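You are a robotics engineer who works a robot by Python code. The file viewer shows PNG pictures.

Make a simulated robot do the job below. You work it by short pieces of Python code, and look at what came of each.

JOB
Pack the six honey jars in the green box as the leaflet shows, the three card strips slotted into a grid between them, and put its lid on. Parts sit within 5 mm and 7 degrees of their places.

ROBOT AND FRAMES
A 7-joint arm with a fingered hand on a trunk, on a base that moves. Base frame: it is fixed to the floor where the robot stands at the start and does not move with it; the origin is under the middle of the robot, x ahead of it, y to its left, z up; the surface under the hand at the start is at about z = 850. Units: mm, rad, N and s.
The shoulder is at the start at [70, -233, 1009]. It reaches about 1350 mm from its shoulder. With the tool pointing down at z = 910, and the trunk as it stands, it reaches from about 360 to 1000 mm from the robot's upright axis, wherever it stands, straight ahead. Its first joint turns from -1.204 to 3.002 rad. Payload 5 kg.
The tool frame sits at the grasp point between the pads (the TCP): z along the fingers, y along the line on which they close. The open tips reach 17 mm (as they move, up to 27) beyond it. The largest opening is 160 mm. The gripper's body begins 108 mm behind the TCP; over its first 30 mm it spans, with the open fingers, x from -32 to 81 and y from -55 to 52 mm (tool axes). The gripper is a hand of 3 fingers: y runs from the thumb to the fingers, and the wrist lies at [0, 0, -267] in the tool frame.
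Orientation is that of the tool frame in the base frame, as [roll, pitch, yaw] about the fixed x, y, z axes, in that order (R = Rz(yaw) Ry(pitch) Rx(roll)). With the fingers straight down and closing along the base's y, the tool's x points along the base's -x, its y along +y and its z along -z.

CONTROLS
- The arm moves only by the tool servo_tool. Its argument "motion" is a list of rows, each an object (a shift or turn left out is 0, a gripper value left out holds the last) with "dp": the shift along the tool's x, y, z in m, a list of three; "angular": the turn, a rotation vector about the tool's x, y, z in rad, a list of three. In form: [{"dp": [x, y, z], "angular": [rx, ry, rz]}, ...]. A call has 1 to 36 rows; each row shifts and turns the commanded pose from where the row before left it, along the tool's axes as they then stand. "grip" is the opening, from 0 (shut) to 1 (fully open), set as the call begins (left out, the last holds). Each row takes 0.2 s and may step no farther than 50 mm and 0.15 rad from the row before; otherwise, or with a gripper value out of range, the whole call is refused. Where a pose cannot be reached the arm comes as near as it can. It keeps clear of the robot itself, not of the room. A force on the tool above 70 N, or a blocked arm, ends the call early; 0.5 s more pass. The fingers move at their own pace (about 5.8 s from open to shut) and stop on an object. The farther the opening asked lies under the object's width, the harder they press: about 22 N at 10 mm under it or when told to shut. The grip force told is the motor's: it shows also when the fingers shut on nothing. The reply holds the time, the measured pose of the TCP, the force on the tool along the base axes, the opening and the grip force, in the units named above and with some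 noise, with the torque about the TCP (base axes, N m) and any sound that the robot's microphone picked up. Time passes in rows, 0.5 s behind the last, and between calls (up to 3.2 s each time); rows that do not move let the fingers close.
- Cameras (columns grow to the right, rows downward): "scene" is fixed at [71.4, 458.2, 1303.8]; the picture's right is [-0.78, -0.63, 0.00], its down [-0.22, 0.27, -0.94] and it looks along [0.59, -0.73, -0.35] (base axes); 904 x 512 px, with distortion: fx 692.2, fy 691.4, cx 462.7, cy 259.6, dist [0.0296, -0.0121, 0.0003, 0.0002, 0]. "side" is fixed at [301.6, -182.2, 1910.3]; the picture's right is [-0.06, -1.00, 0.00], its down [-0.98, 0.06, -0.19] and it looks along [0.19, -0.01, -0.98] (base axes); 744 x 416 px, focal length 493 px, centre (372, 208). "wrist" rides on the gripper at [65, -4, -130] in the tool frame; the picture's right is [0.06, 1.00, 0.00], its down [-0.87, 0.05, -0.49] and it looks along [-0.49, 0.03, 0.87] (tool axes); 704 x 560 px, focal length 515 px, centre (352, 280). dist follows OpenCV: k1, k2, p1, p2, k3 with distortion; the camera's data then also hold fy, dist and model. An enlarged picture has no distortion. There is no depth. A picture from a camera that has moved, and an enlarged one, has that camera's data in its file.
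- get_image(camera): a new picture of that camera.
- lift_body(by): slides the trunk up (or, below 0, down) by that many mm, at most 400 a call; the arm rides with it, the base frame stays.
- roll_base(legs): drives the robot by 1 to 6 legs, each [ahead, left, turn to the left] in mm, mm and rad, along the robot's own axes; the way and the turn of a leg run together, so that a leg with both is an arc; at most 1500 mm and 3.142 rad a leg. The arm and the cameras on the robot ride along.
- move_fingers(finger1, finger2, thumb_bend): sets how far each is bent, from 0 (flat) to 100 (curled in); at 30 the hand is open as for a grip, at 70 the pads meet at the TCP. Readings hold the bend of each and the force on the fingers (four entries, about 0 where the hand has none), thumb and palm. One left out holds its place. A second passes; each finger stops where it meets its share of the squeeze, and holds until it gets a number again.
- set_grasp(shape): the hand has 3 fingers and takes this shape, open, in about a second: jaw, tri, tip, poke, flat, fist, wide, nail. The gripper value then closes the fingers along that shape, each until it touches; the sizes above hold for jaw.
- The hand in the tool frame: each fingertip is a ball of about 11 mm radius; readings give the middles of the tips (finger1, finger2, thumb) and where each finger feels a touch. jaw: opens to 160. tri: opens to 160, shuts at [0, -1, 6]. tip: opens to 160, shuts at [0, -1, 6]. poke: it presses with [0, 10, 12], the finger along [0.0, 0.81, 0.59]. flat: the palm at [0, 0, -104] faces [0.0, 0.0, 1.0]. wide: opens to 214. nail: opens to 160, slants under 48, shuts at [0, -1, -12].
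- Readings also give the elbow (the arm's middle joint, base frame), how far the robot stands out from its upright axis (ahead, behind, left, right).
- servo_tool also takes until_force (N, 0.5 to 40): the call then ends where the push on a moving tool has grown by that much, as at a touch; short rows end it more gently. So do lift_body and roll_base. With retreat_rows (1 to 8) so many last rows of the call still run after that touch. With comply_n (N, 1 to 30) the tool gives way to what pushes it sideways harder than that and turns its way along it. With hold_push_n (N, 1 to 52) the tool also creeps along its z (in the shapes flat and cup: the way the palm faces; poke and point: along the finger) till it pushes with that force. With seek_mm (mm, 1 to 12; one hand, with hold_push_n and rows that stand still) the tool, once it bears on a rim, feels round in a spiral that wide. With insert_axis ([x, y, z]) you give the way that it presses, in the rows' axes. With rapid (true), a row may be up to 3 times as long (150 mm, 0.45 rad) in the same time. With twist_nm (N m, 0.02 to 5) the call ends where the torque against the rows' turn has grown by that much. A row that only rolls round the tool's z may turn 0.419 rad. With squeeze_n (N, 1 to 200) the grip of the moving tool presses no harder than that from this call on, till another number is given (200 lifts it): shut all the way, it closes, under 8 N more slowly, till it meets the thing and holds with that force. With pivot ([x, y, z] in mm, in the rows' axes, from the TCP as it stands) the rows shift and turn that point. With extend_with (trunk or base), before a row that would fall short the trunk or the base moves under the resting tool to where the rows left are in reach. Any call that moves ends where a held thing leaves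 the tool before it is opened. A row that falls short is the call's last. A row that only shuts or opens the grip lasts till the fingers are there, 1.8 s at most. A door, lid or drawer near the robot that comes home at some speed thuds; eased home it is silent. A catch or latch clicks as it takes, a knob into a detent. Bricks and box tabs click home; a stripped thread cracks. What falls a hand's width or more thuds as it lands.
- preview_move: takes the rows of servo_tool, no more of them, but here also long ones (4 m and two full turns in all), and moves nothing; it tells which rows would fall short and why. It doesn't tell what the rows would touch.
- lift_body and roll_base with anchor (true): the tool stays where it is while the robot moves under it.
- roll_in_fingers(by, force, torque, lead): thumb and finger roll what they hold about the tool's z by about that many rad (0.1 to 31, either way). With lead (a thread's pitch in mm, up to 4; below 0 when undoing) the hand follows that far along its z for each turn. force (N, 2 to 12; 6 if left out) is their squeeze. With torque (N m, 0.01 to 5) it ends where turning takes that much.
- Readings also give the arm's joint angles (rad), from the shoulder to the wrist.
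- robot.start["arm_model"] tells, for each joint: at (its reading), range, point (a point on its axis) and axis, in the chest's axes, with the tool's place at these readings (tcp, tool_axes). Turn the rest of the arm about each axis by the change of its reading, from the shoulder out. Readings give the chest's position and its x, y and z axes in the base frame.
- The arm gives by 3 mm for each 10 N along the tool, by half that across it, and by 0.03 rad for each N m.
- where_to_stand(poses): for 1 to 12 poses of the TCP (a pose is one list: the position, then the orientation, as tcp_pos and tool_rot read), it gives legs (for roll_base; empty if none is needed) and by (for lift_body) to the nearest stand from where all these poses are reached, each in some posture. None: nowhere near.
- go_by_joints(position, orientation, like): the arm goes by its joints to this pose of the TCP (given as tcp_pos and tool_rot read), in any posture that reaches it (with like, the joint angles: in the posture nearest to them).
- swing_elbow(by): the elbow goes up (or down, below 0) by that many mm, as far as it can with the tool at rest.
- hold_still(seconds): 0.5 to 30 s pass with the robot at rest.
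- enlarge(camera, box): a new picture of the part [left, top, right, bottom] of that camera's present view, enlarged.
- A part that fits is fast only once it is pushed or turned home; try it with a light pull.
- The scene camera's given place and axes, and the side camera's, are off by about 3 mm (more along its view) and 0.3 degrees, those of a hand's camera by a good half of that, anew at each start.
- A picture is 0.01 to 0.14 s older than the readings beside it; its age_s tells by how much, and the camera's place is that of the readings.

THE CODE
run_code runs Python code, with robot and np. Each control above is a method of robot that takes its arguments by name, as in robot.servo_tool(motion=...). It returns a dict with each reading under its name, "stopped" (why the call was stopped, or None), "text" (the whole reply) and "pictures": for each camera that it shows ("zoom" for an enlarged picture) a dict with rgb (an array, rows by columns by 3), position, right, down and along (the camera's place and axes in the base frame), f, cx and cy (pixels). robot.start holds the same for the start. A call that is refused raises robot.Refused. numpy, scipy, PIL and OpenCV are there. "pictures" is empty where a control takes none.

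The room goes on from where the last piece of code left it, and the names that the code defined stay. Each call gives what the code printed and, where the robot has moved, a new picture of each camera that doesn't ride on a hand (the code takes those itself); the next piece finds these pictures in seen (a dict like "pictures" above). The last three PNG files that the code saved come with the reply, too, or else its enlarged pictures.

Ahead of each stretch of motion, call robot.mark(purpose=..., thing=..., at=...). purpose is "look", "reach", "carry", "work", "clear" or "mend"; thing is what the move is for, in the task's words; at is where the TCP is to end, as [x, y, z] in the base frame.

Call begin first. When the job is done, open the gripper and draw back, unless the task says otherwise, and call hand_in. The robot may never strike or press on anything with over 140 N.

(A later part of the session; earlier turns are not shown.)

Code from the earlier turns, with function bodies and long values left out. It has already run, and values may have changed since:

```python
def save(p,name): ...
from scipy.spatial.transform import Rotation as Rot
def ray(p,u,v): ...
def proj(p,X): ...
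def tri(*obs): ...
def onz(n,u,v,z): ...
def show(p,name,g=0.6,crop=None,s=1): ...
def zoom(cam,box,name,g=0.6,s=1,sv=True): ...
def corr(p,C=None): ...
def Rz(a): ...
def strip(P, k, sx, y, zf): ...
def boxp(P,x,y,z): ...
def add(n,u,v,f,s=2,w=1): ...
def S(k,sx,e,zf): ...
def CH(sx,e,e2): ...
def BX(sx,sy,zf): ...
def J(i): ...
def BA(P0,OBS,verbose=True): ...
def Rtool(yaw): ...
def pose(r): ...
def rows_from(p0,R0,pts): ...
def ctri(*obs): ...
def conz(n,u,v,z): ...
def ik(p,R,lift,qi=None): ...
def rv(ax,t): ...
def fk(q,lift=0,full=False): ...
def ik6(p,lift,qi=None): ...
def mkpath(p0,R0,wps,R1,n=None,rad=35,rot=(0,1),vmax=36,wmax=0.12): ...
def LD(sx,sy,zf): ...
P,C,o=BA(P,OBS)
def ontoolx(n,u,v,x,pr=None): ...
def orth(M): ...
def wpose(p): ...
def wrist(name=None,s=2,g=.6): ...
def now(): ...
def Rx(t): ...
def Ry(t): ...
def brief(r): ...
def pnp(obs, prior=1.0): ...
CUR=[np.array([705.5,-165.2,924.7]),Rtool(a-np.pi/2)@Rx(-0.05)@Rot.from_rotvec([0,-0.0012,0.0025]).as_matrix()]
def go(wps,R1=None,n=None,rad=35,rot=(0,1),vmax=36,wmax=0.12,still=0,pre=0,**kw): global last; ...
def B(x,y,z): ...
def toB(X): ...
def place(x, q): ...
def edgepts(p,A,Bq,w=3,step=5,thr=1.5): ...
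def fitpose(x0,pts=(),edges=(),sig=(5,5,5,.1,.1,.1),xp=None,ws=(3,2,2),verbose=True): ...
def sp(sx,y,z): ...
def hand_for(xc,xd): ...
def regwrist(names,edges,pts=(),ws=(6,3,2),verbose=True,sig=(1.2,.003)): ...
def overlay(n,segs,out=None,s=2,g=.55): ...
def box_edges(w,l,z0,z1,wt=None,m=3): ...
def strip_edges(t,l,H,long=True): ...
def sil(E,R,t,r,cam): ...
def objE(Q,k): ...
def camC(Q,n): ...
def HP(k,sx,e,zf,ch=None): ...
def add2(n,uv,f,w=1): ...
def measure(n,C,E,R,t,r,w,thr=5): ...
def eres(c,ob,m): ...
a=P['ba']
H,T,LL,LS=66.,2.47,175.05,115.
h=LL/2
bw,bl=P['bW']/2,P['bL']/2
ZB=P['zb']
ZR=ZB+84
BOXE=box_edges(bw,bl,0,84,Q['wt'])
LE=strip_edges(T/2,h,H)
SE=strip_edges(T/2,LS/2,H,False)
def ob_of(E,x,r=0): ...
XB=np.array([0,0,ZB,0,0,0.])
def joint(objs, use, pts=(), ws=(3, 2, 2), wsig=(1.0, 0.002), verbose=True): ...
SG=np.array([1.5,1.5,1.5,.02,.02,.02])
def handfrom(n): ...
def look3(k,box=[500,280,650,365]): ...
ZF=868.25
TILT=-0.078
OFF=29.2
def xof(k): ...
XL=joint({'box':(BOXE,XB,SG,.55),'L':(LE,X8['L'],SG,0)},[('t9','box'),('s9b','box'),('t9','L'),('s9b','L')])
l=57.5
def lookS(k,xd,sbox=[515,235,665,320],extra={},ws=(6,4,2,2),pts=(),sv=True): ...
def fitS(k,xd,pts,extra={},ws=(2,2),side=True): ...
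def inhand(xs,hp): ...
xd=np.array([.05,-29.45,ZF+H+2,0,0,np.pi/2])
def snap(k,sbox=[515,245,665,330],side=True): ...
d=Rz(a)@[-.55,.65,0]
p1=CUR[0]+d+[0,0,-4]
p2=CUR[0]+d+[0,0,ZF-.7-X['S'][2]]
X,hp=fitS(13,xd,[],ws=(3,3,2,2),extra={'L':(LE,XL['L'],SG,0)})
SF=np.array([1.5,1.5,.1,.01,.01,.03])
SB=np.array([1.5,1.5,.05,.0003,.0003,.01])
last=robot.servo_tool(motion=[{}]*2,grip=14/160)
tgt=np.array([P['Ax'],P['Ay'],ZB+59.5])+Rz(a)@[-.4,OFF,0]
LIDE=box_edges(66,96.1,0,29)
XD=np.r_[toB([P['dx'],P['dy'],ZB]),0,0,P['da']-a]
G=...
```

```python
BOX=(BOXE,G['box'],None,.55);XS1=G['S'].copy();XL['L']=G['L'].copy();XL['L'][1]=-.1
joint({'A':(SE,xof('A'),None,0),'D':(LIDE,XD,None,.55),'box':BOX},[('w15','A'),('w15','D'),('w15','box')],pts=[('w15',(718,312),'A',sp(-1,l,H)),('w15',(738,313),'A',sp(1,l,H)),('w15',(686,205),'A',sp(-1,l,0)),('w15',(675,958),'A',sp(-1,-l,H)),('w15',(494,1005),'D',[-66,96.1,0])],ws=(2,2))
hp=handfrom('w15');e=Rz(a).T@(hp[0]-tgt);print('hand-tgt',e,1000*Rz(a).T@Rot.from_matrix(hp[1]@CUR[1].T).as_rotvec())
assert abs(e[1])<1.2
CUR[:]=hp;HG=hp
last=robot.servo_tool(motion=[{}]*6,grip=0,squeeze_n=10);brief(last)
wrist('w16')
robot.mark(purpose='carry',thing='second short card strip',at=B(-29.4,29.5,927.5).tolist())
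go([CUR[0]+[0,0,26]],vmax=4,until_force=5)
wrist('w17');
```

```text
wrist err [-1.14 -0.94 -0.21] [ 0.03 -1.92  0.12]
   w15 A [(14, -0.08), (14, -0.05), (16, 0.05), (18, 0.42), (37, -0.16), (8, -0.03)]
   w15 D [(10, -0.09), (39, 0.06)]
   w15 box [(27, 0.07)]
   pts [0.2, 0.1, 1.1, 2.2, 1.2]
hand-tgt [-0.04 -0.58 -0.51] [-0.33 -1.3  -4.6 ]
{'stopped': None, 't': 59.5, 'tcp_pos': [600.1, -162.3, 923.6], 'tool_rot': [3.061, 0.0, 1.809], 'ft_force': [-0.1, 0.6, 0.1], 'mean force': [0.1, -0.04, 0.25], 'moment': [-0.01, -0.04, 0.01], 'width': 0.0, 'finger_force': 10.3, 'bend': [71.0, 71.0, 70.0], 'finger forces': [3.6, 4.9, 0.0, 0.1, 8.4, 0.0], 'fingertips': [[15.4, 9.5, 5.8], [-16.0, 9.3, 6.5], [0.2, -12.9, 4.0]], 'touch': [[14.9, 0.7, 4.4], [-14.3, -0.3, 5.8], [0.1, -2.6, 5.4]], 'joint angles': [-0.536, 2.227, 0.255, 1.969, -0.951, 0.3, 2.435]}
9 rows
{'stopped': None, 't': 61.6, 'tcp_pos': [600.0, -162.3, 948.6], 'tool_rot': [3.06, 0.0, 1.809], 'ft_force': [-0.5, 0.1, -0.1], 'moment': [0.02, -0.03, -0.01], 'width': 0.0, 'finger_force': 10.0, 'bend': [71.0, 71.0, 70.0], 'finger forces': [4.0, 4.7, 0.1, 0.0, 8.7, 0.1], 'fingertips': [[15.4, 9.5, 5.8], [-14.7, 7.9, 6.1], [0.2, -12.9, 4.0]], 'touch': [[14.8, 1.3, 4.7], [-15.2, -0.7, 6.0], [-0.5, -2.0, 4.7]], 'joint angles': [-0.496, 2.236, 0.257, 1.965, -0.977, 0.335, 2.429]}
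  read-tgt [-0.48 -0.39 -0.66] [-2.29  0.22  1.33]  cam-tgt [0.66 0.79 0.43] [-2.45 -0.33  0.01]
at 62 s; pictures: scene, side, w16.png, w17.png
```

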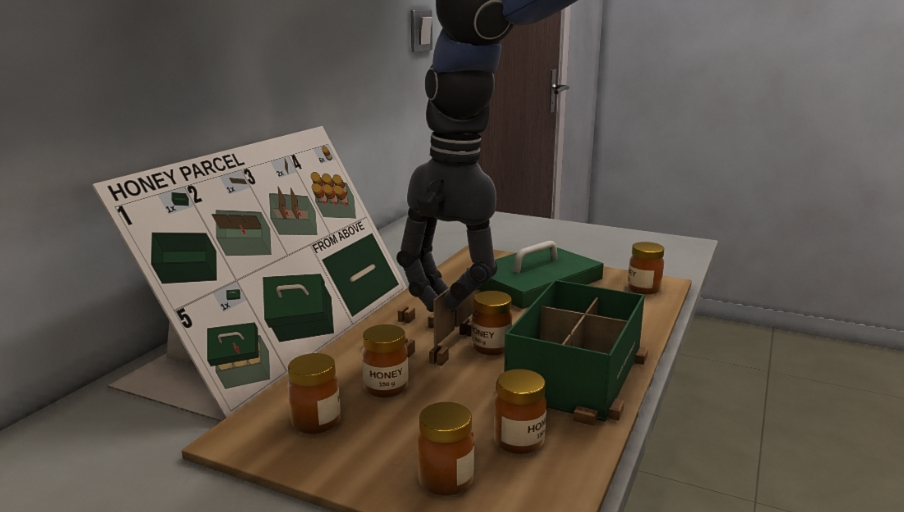

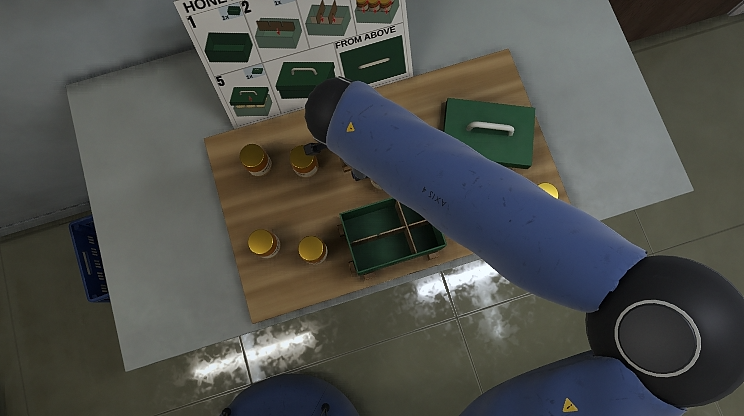

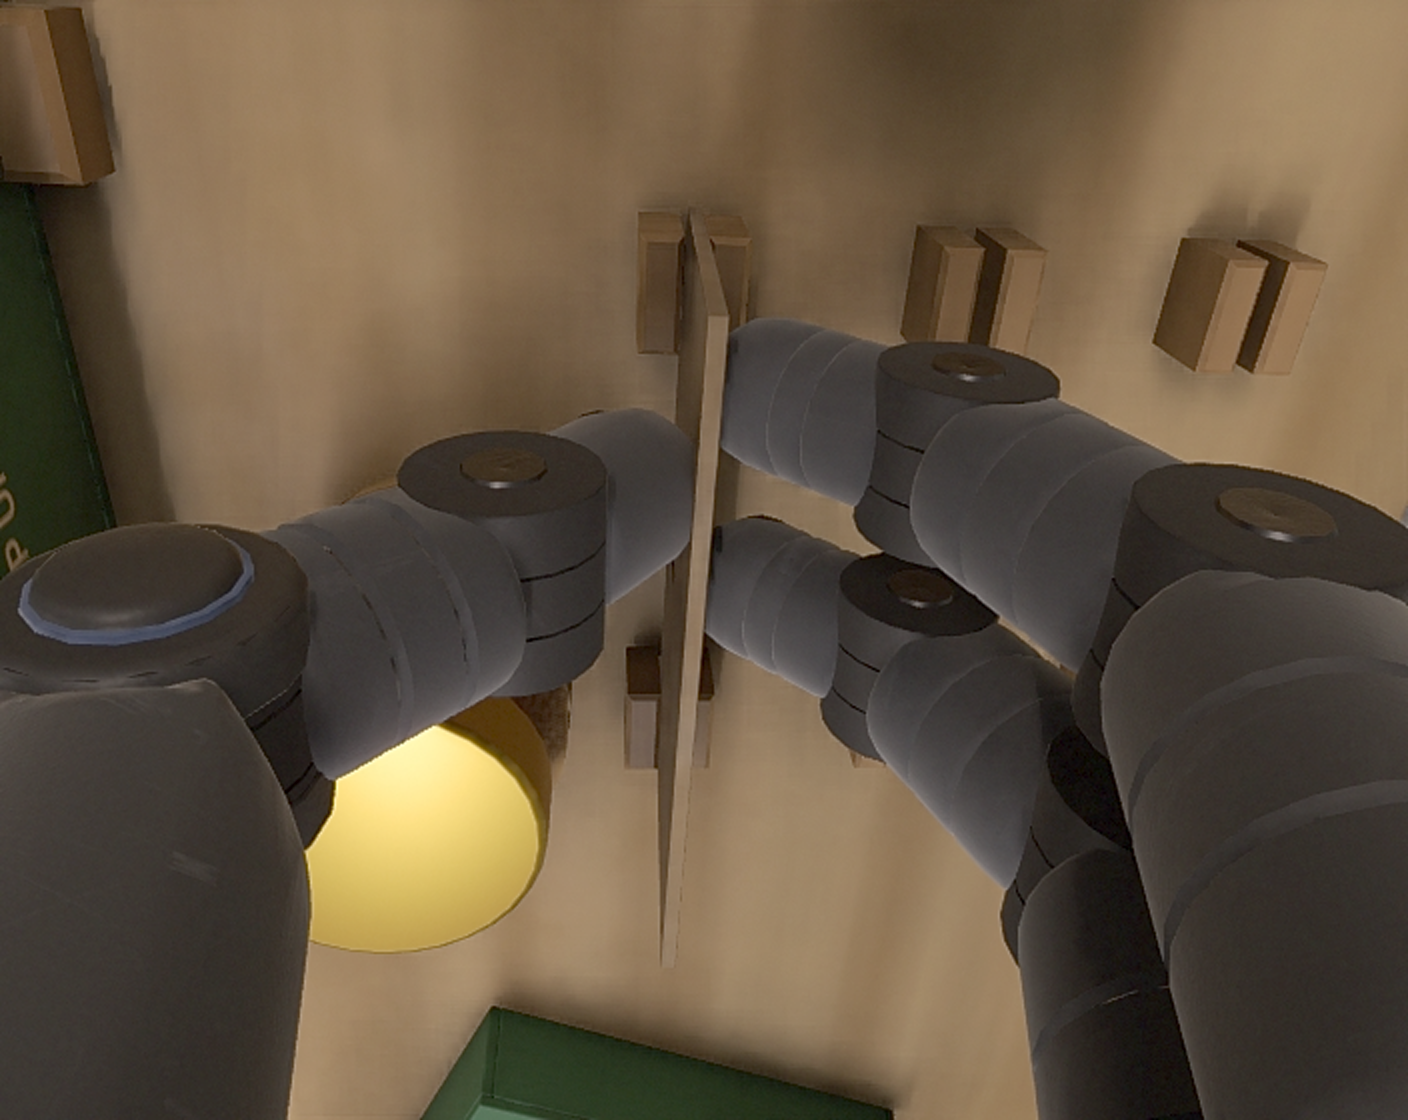

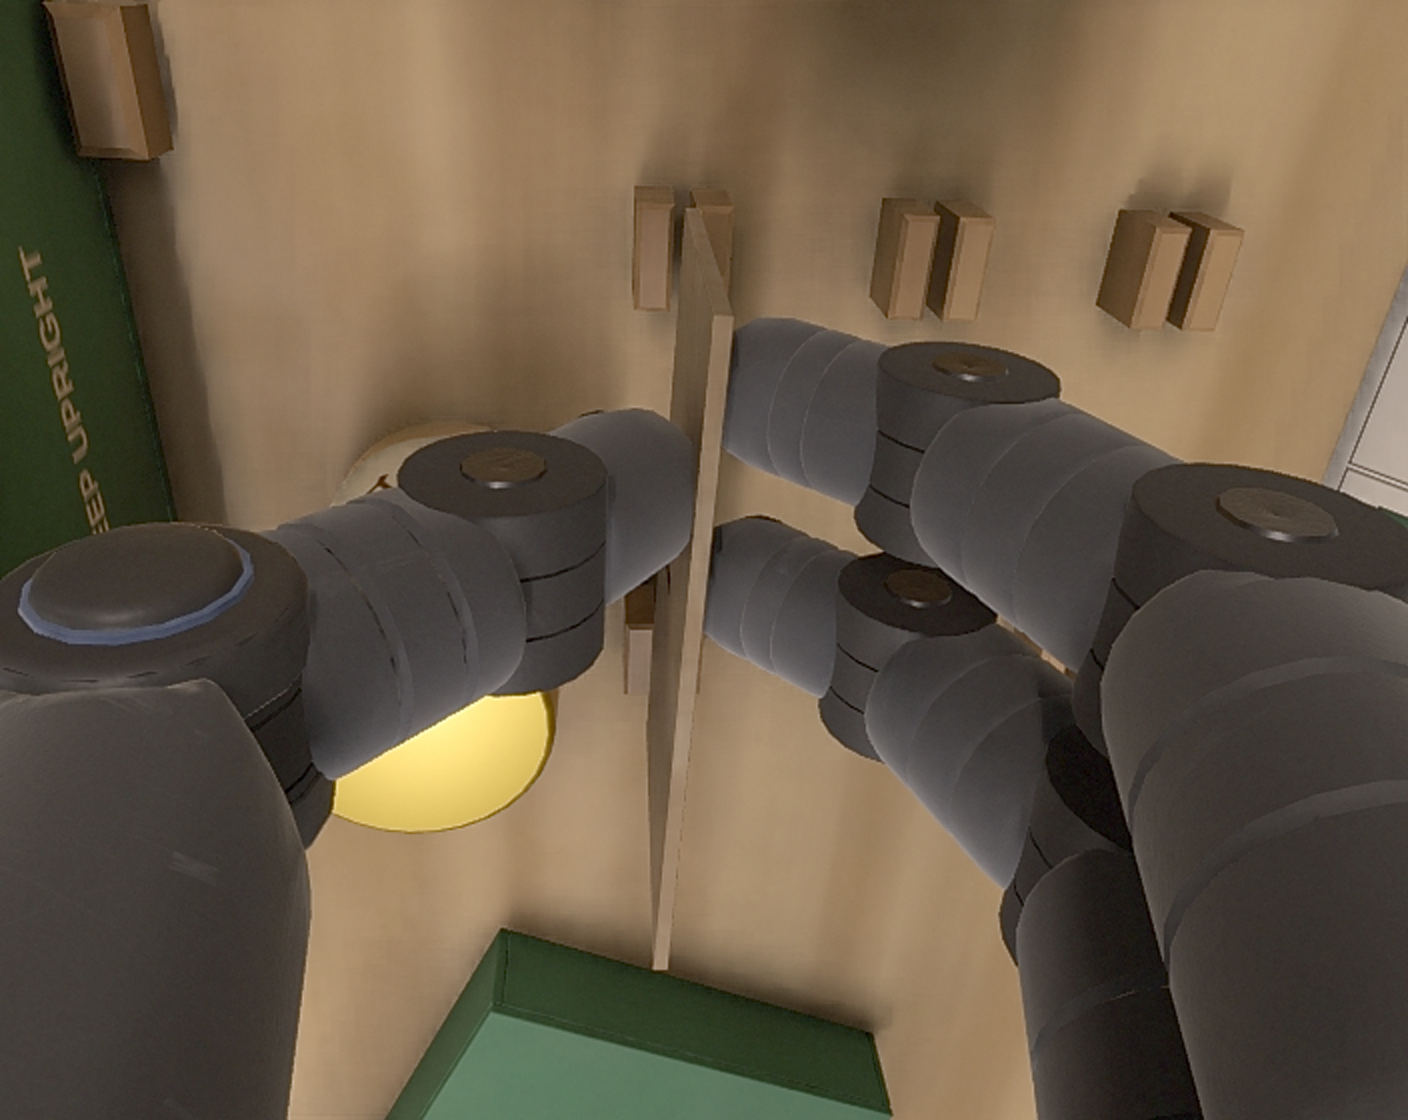

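```python
zoom('scene',[385,270,535,355],'s17',sv=False)
xa=xof('A');xa[2]+=26.5
X=joint({'A':(SE,xa,SG,0),'D':(LIDE,XD,None,.55),'box':BOX},[('w17','A'),('w17','D'),('w17','box'),('s17','A')],pts=[('w17',(713,316),'A',sp(-1,l,H)),('w17',(733,317),'A',sp(1,l,H)),('w17',(685,208),'A',sp(-1,l,0)),('w17',(653,969),'A',sp(-1,-l,H)),('w17',(667,970),'A',sp(1,-l,H)),('w17',(501,928),'D',[-66,96.1,0]),('w17',(873,1032),'D',[66,96.1,0])],ws=(3,2,2))
hp=handfrom('w17');print(hp[0]-CUR[0]);CUR[:]=hp
xd=np.array([-.3,29.9,ZR+8,0,0,np.pi/2])
p1,R1=hand_for(X['A'],xd);print(toB(p1))
assert np.linalg.norm(toB(p1)-[-29,29.5,1015])<5
go([np.r_[CUR[0][:2],1038],p1],R1,rad=45,vmax=20,rot=(.2,.95))
snap(18,[500,245,650,330])
```

```text
wrist err [-1.14 -1.15  0.1 ] [-3.44  0.32 -2.6 ]
A [168.72   1.04 891.88] deg [-0.08 -0.84 -1.3 ] sd [0.12 0.29 0.14] [0.06 0.05 0.03]
   w17 A [(13, 0.22), (19, -0.22), (20, -0.22), (22, 0.52), (37, -0.34), (8, -0.01)]
   w17 D [(18, -0.25), (35, 0.16), (6, 0.17)]
   w17 box [(33, 0.06)]
   s17 A [(19, -0.02), (27, -0.04), (12, 0.58), (24, 0.05), (51, -0.33)]
   pts [0.6, 0.3, 1.8, 0.3, 0.4, 0.8, 0.2]
[-0.51  0.95 -0.09]
[ -28.9    30.92 1013.59]
23 rows
{'stopped': None, 't': 66.7, 'tcp_pos': [407.8, -208.7, 1013.3], 'tool_rot': [3.071, -0.004, -2.884], 'ft_force': [0.2, -0.5, 0.0], 'moment': [-0.01, 0.02, 0.01], 'width': 0.0, 'finger_force': 10.0, 'bend': [71.0, 71.0, 70.0], 'finger forces': [3.9, 4.3, 0.0, 0.0, 8.1, 0.0], 'fingertips': [[15.4, 9.5, 5.8], [-14.7, 7.9, 6.1], [0.0, -11.7, 4.5]], 'touch': [[15.1, 1.1, 5.4], [-14.5, -0.4, 5.7], [-0.1, -2.9, 5.9]], 'joint angles': [0.054, 2.217, -0.122, 2.293, -1.025, 0.48, 0.857]}
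  read-tgt [ 0.69 -0.94 -0.29] [-4.24  6.26  7.11]  cam-tgt [ 0.19 -2.86  0.11] [-4.57  5.47  4.38]
at 67 s; pictures: scene, side, w18.png, s18.png, t18.png
```

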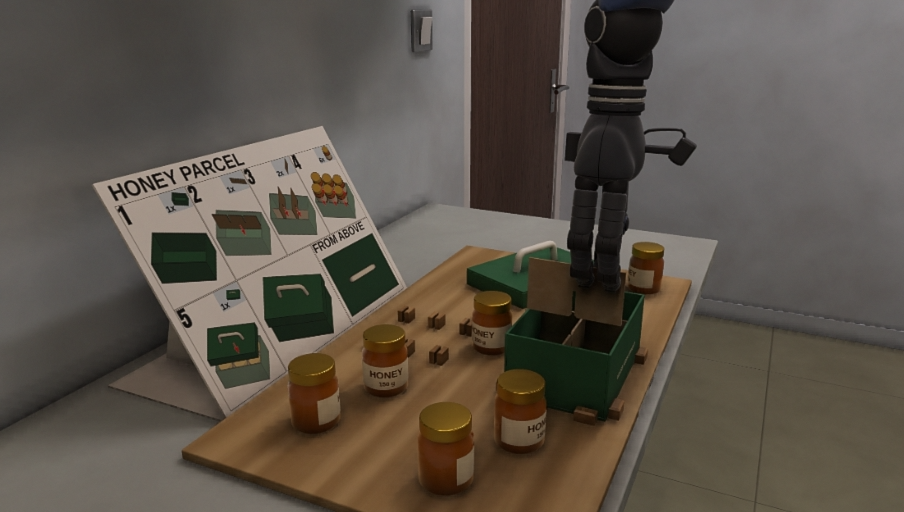

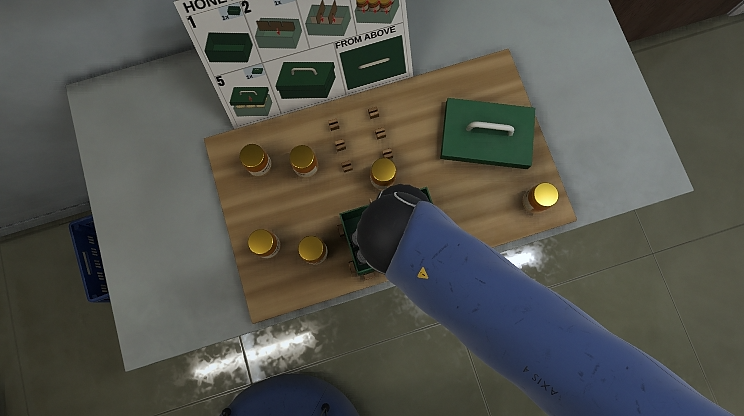

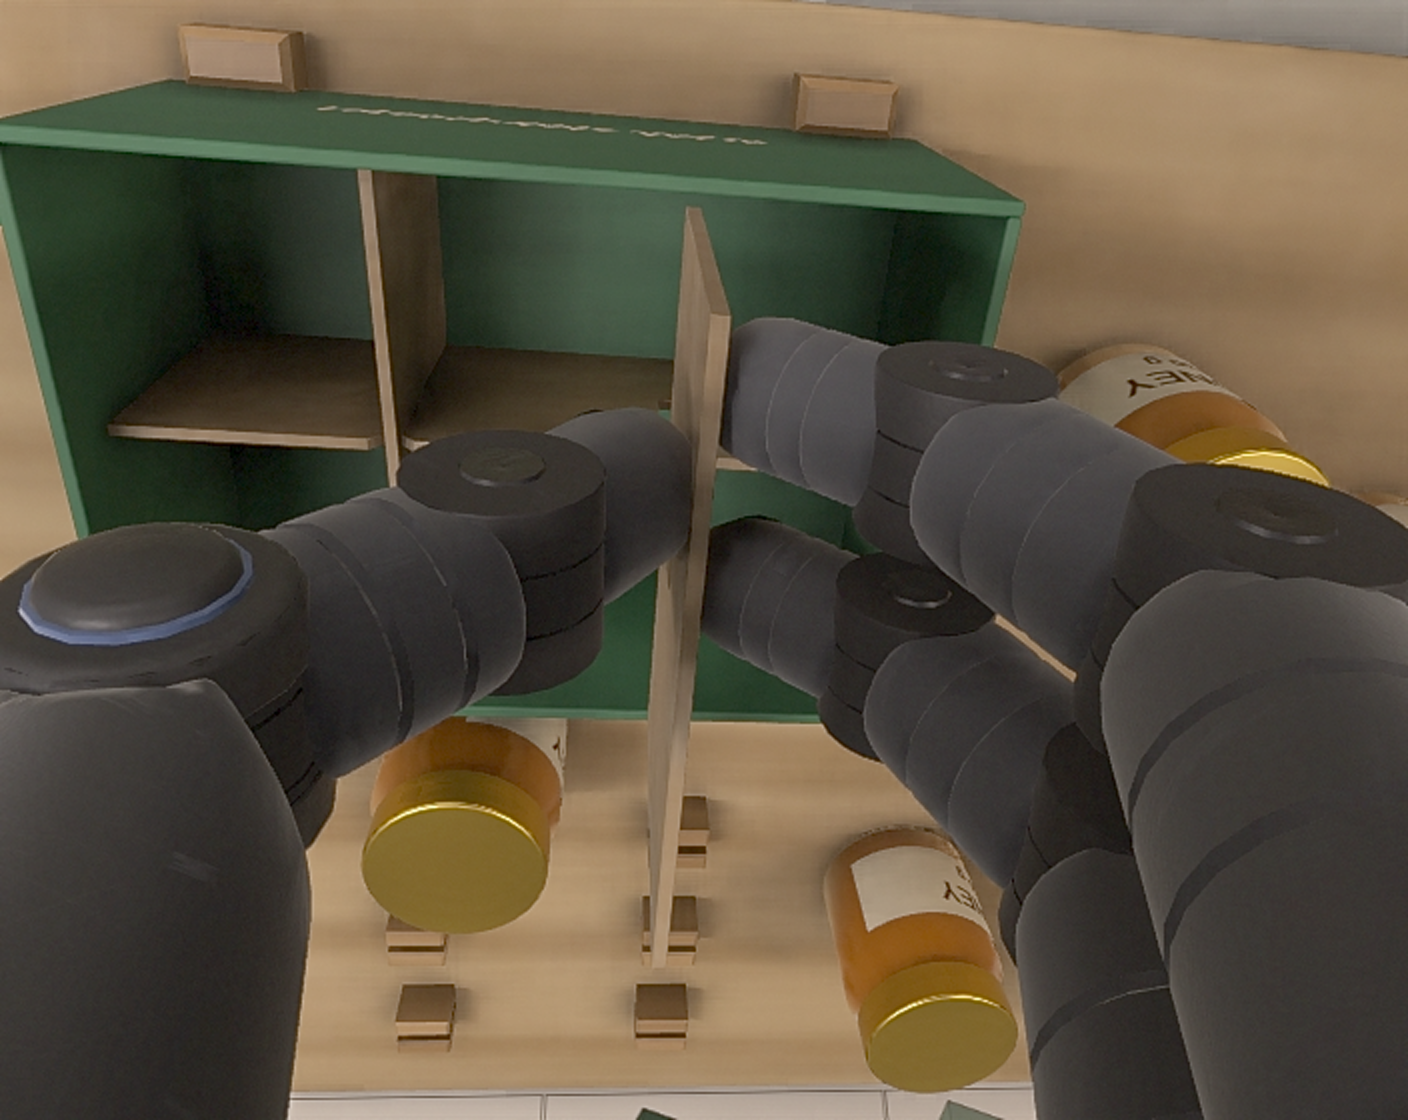

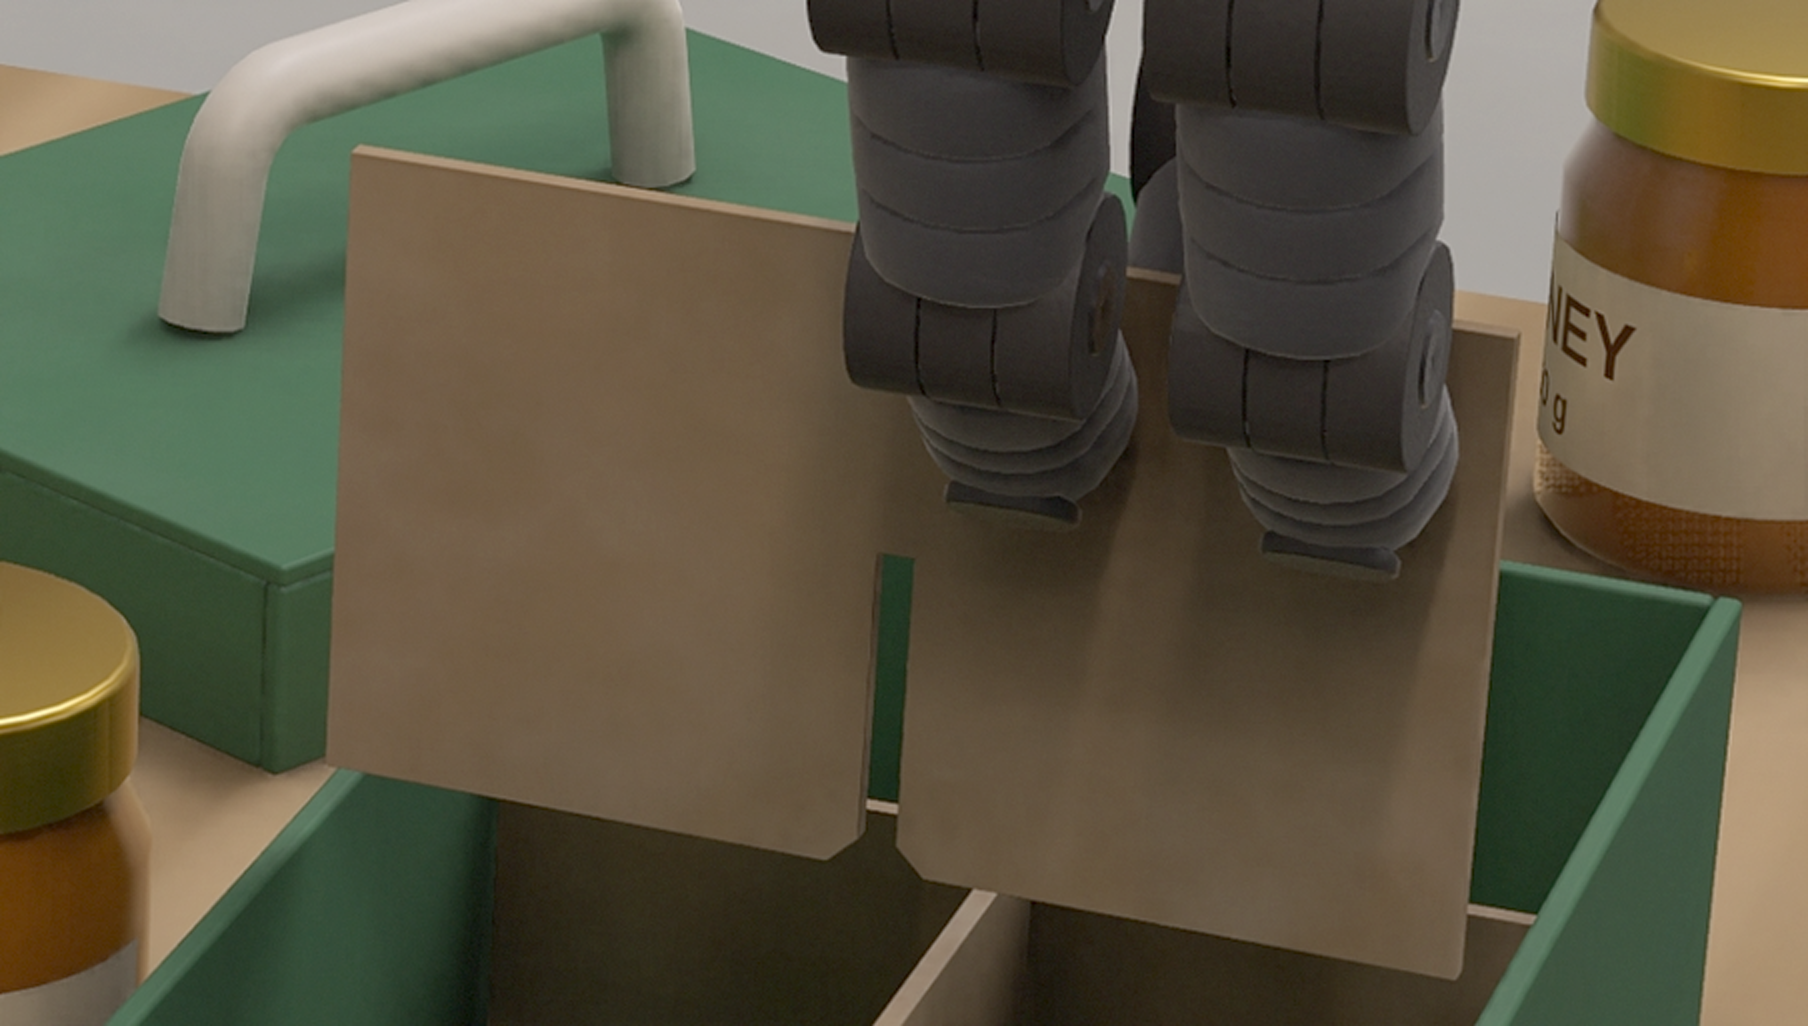

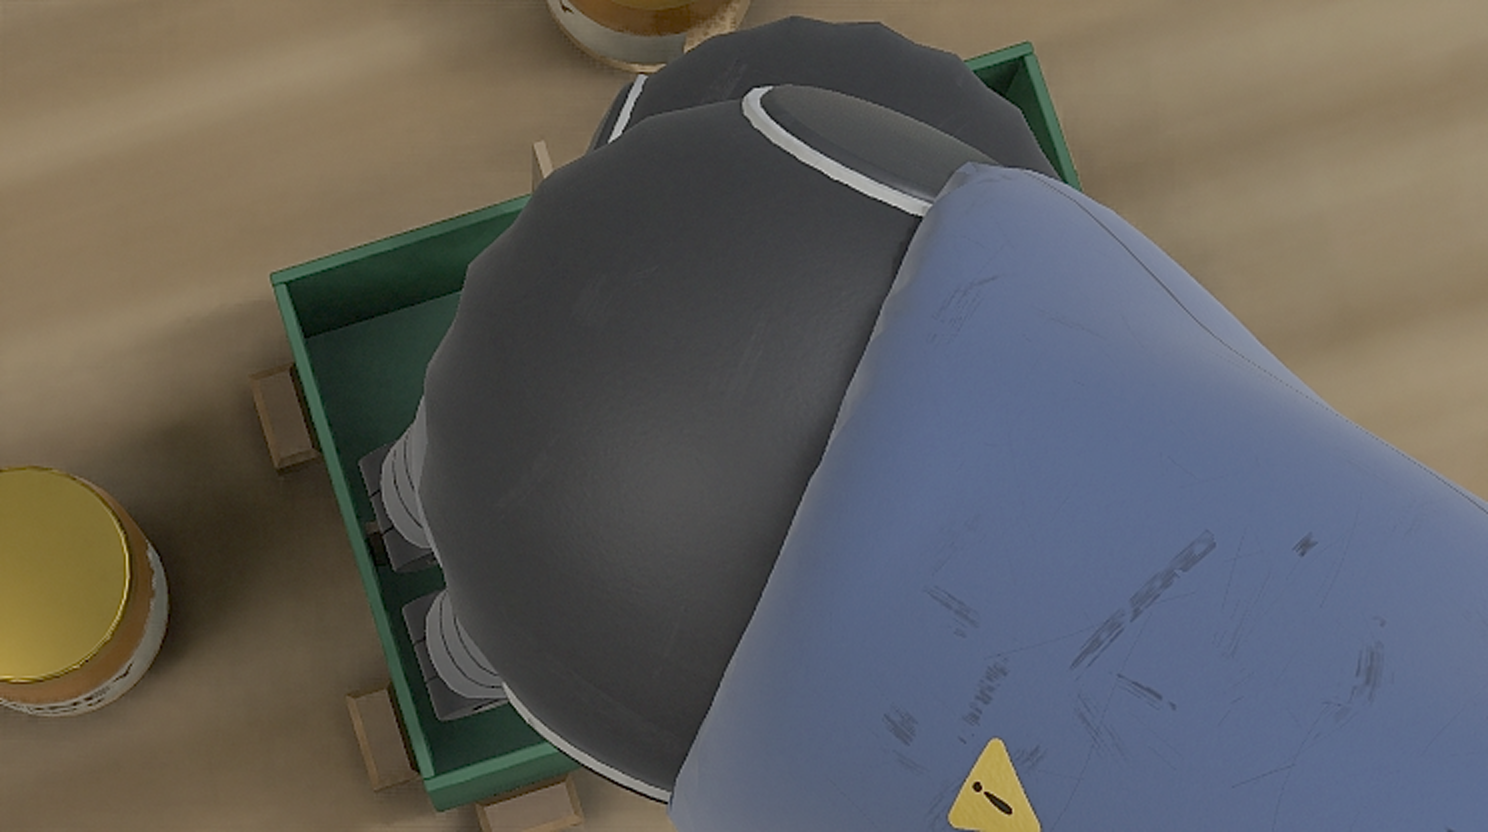

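```python
def wp(k): return [('w%d'%k,uv,'S',q) for uv,q in[((710,315),sp(-1,l,H)),((730,316),sp(1,l,H)),((686,207),sp(-1,l,0)),((701,208),sp(1,l,0)),((652,967),sp(-1,-l,H)),((666,967),sp(1,-l,H))]]
pts=wp(18)+[('s18',(326,765),'S',sp(1,-l,0)),('s18',(1456,980),'S',sp(1,l,0)),('s18',(352,155),'S',sp(1,-l,H)),('s18',(1516,338),'S',sp(1,l,H)),('t18',(533,143),'S',sp(1,-l,H)),('w18',(109,436),'L',sp(1,-h,H)),('w18',(1026,203),'box',[-bw,bl,84]),('w18',(168,78),'box',[-bw,-bl,0]),('w18',(917,140),'box',[-bw,bl,0])]
EXT={'S1':(SE,XS1,None,0),'L':(LE,XL['L'],np.array([.1,.4,.1,.0005,.001,.001]),0)}
X,hp=fitS(18,xd,pts,extra=EXT,side=False)
```

```text
wrist err [ 1.95  0.12 -0.06] [-0.34 -0.84 -0.88]
L [ -0.37  -0.05 868.18] deg [-0.02  0.05 -0.55] sd [0.06 0.12 0.1 ] [0.03 0.05 0.05]
S [ -0.53  29.19 955.55] deg [ 0.41 -0.44 89.64] sd [0.03 0.07 0.04] [0.05 0.05 0.03]
   w18 box [(28, 0.18), (53, 0.07), (16, 0.14), (11, 0.01), (56, 0.09), (32, 0.05), (13, 0.24)]
   w18 L [(17, 0.03), (10, -0.06), (6, 0.02), (24, -0.01)]
   w18 S [(16, 0.12), (20, 0.07), (13, -0.12), (21, -0.02), (34, -0.06), (10, 0.07)]
   s18 S [(49, 0.16), (11, 0.05), (54, -0.22), (48, -0.08), (50, -0.11), (59, 0.28)]
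   w18 S1 [(28, 0.25), (15, 0.13)]
   pts [0.3, 0.6, 0.2, 0.3, 0.4, 0.3, 0.1, 0.3, 1.2, 0.4, 0.6, 0.2, 0.6, 0.7, 0.8]
hand-CUR [-0.52 -1.01  0.38] [ 3.33  5.38 -3.67]
strip err [-0.23 -0.71 -0.73] deg [ 0.54 -0.02 -0.36]
in tool [array([-86.31,  -2.57,  -8.02]), array([28.66,  0.01, -7.5 ]), array([-29.03,  -5.26,  58.12])]
at 67 s; pictures: none, as the robot has not moved
```

```python
CUR[:]=hp;XL['L']=X['L']
xd=np.array([-.3,29.9,ZR+2,0,0,np.pi/2])
p1,R1=hand_for(X['S'],xd);p2=p1+[0,0,ZF-.3-xd[2]]
robot.mark(purpose='carry',thing='second short card strip',at=p2.tolist())
go([p1,p2],R1,rad=1,rot=(0,.07),vmax=4.5,until_force=3)
snap(19,[500,285,650,370])
xd[2]=ZF
EXT['L']=(LE,XL['L'],SF,0)
X,hp=fitS(19,xd,[],ws=(3,3,2,2),extra=EXT,side=False)
```

```text
25 rows
{'stopped': "stopped in row 15: the force on the tool changed by as much as was asked; the commanded pose now lies on the row's line, as far along as the tool got", 't': 70.1, 'tcp_pos': [407.5, -207.5, 969.1], 'tool_rot': [3.077, 0.0, -2.875], 'ft_force': [-0.3, 0.2, 0.8], 'moment': [-0.04, -0.05, -0.03], 'width': 0.0, 'finger_force': 10.1, 'bend': [70.0, 71.0, 70.0], 'finger forces': [4.4, 4.0, 0.1, 0.0, 8.4, 0.1], 'fingertips': [[15.4, 9.5, 5.8], [-14.7, 7.9, 6.1], [0.0, -11.7, 4.5]], 'touch': [[15.7, 0.9, 5.2], [-14.5, -1.4, 4.9], [-0.3, -2.8, 5.5]], 'joint angles': [-0.005, 2.18, -0.136, 2.311, -0.995, 0.387, 0.862], 'stopped in row 15': "the force on the tool changed by as much as was asked; the commanded pose now lies on the row's line, as far along as the tool got"}
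  read-tgt [ 0.68  0.25 42.73] [-4.23 -3.2   0.01]  cam-tgt [ 0.61 -0.48 43.6 ] [-3.3  -4.2  -1.31]
STOPPED stopped in row 15: the force on the tool changed by as much as was asked; the commanded pose now lies on the row's line, as far along as the tool got [ 406.54 -207.66  969.77]
wrist err [-2.52 -2.55 -0.44] [-11.92  14.66   5.04]
L [ -0.37  -0.05 868.18] deg [-0.02  0.05 -0.55] sd [1.5 1.5 0.1] [0.57 0.57 1.72]
S [ -0.31  30.65 868.33] deg [-0.56  0.44 90.83] sd [3.   2.15 2.99] [2.51 2.52 0.31]
   w19 box [(20, -0.15), (69, -0.01), (24, 0.26), (11, 0.21)]
   w19 L []
   w19 S [(16, -0.01), (28, 0.02)]
   s19 S []
   w19 S1 [(28, -0.06), (7, 0.36)]
hand-CUR [-0.13 -1.2   0.11] [ 19.6  -14.95   3.15]
strip err [-0.01  0.75  0.08] deg [-0.63 -0.08  0.83]
in tool [array([-86.24,  -2.87,  36.42]), array([28.74, -1.47, 35.27]), array([-28.02,  -8.15, 101.57])]
at 70 s; pictures: scene, side, w19.png, s19.png, t19.png
```

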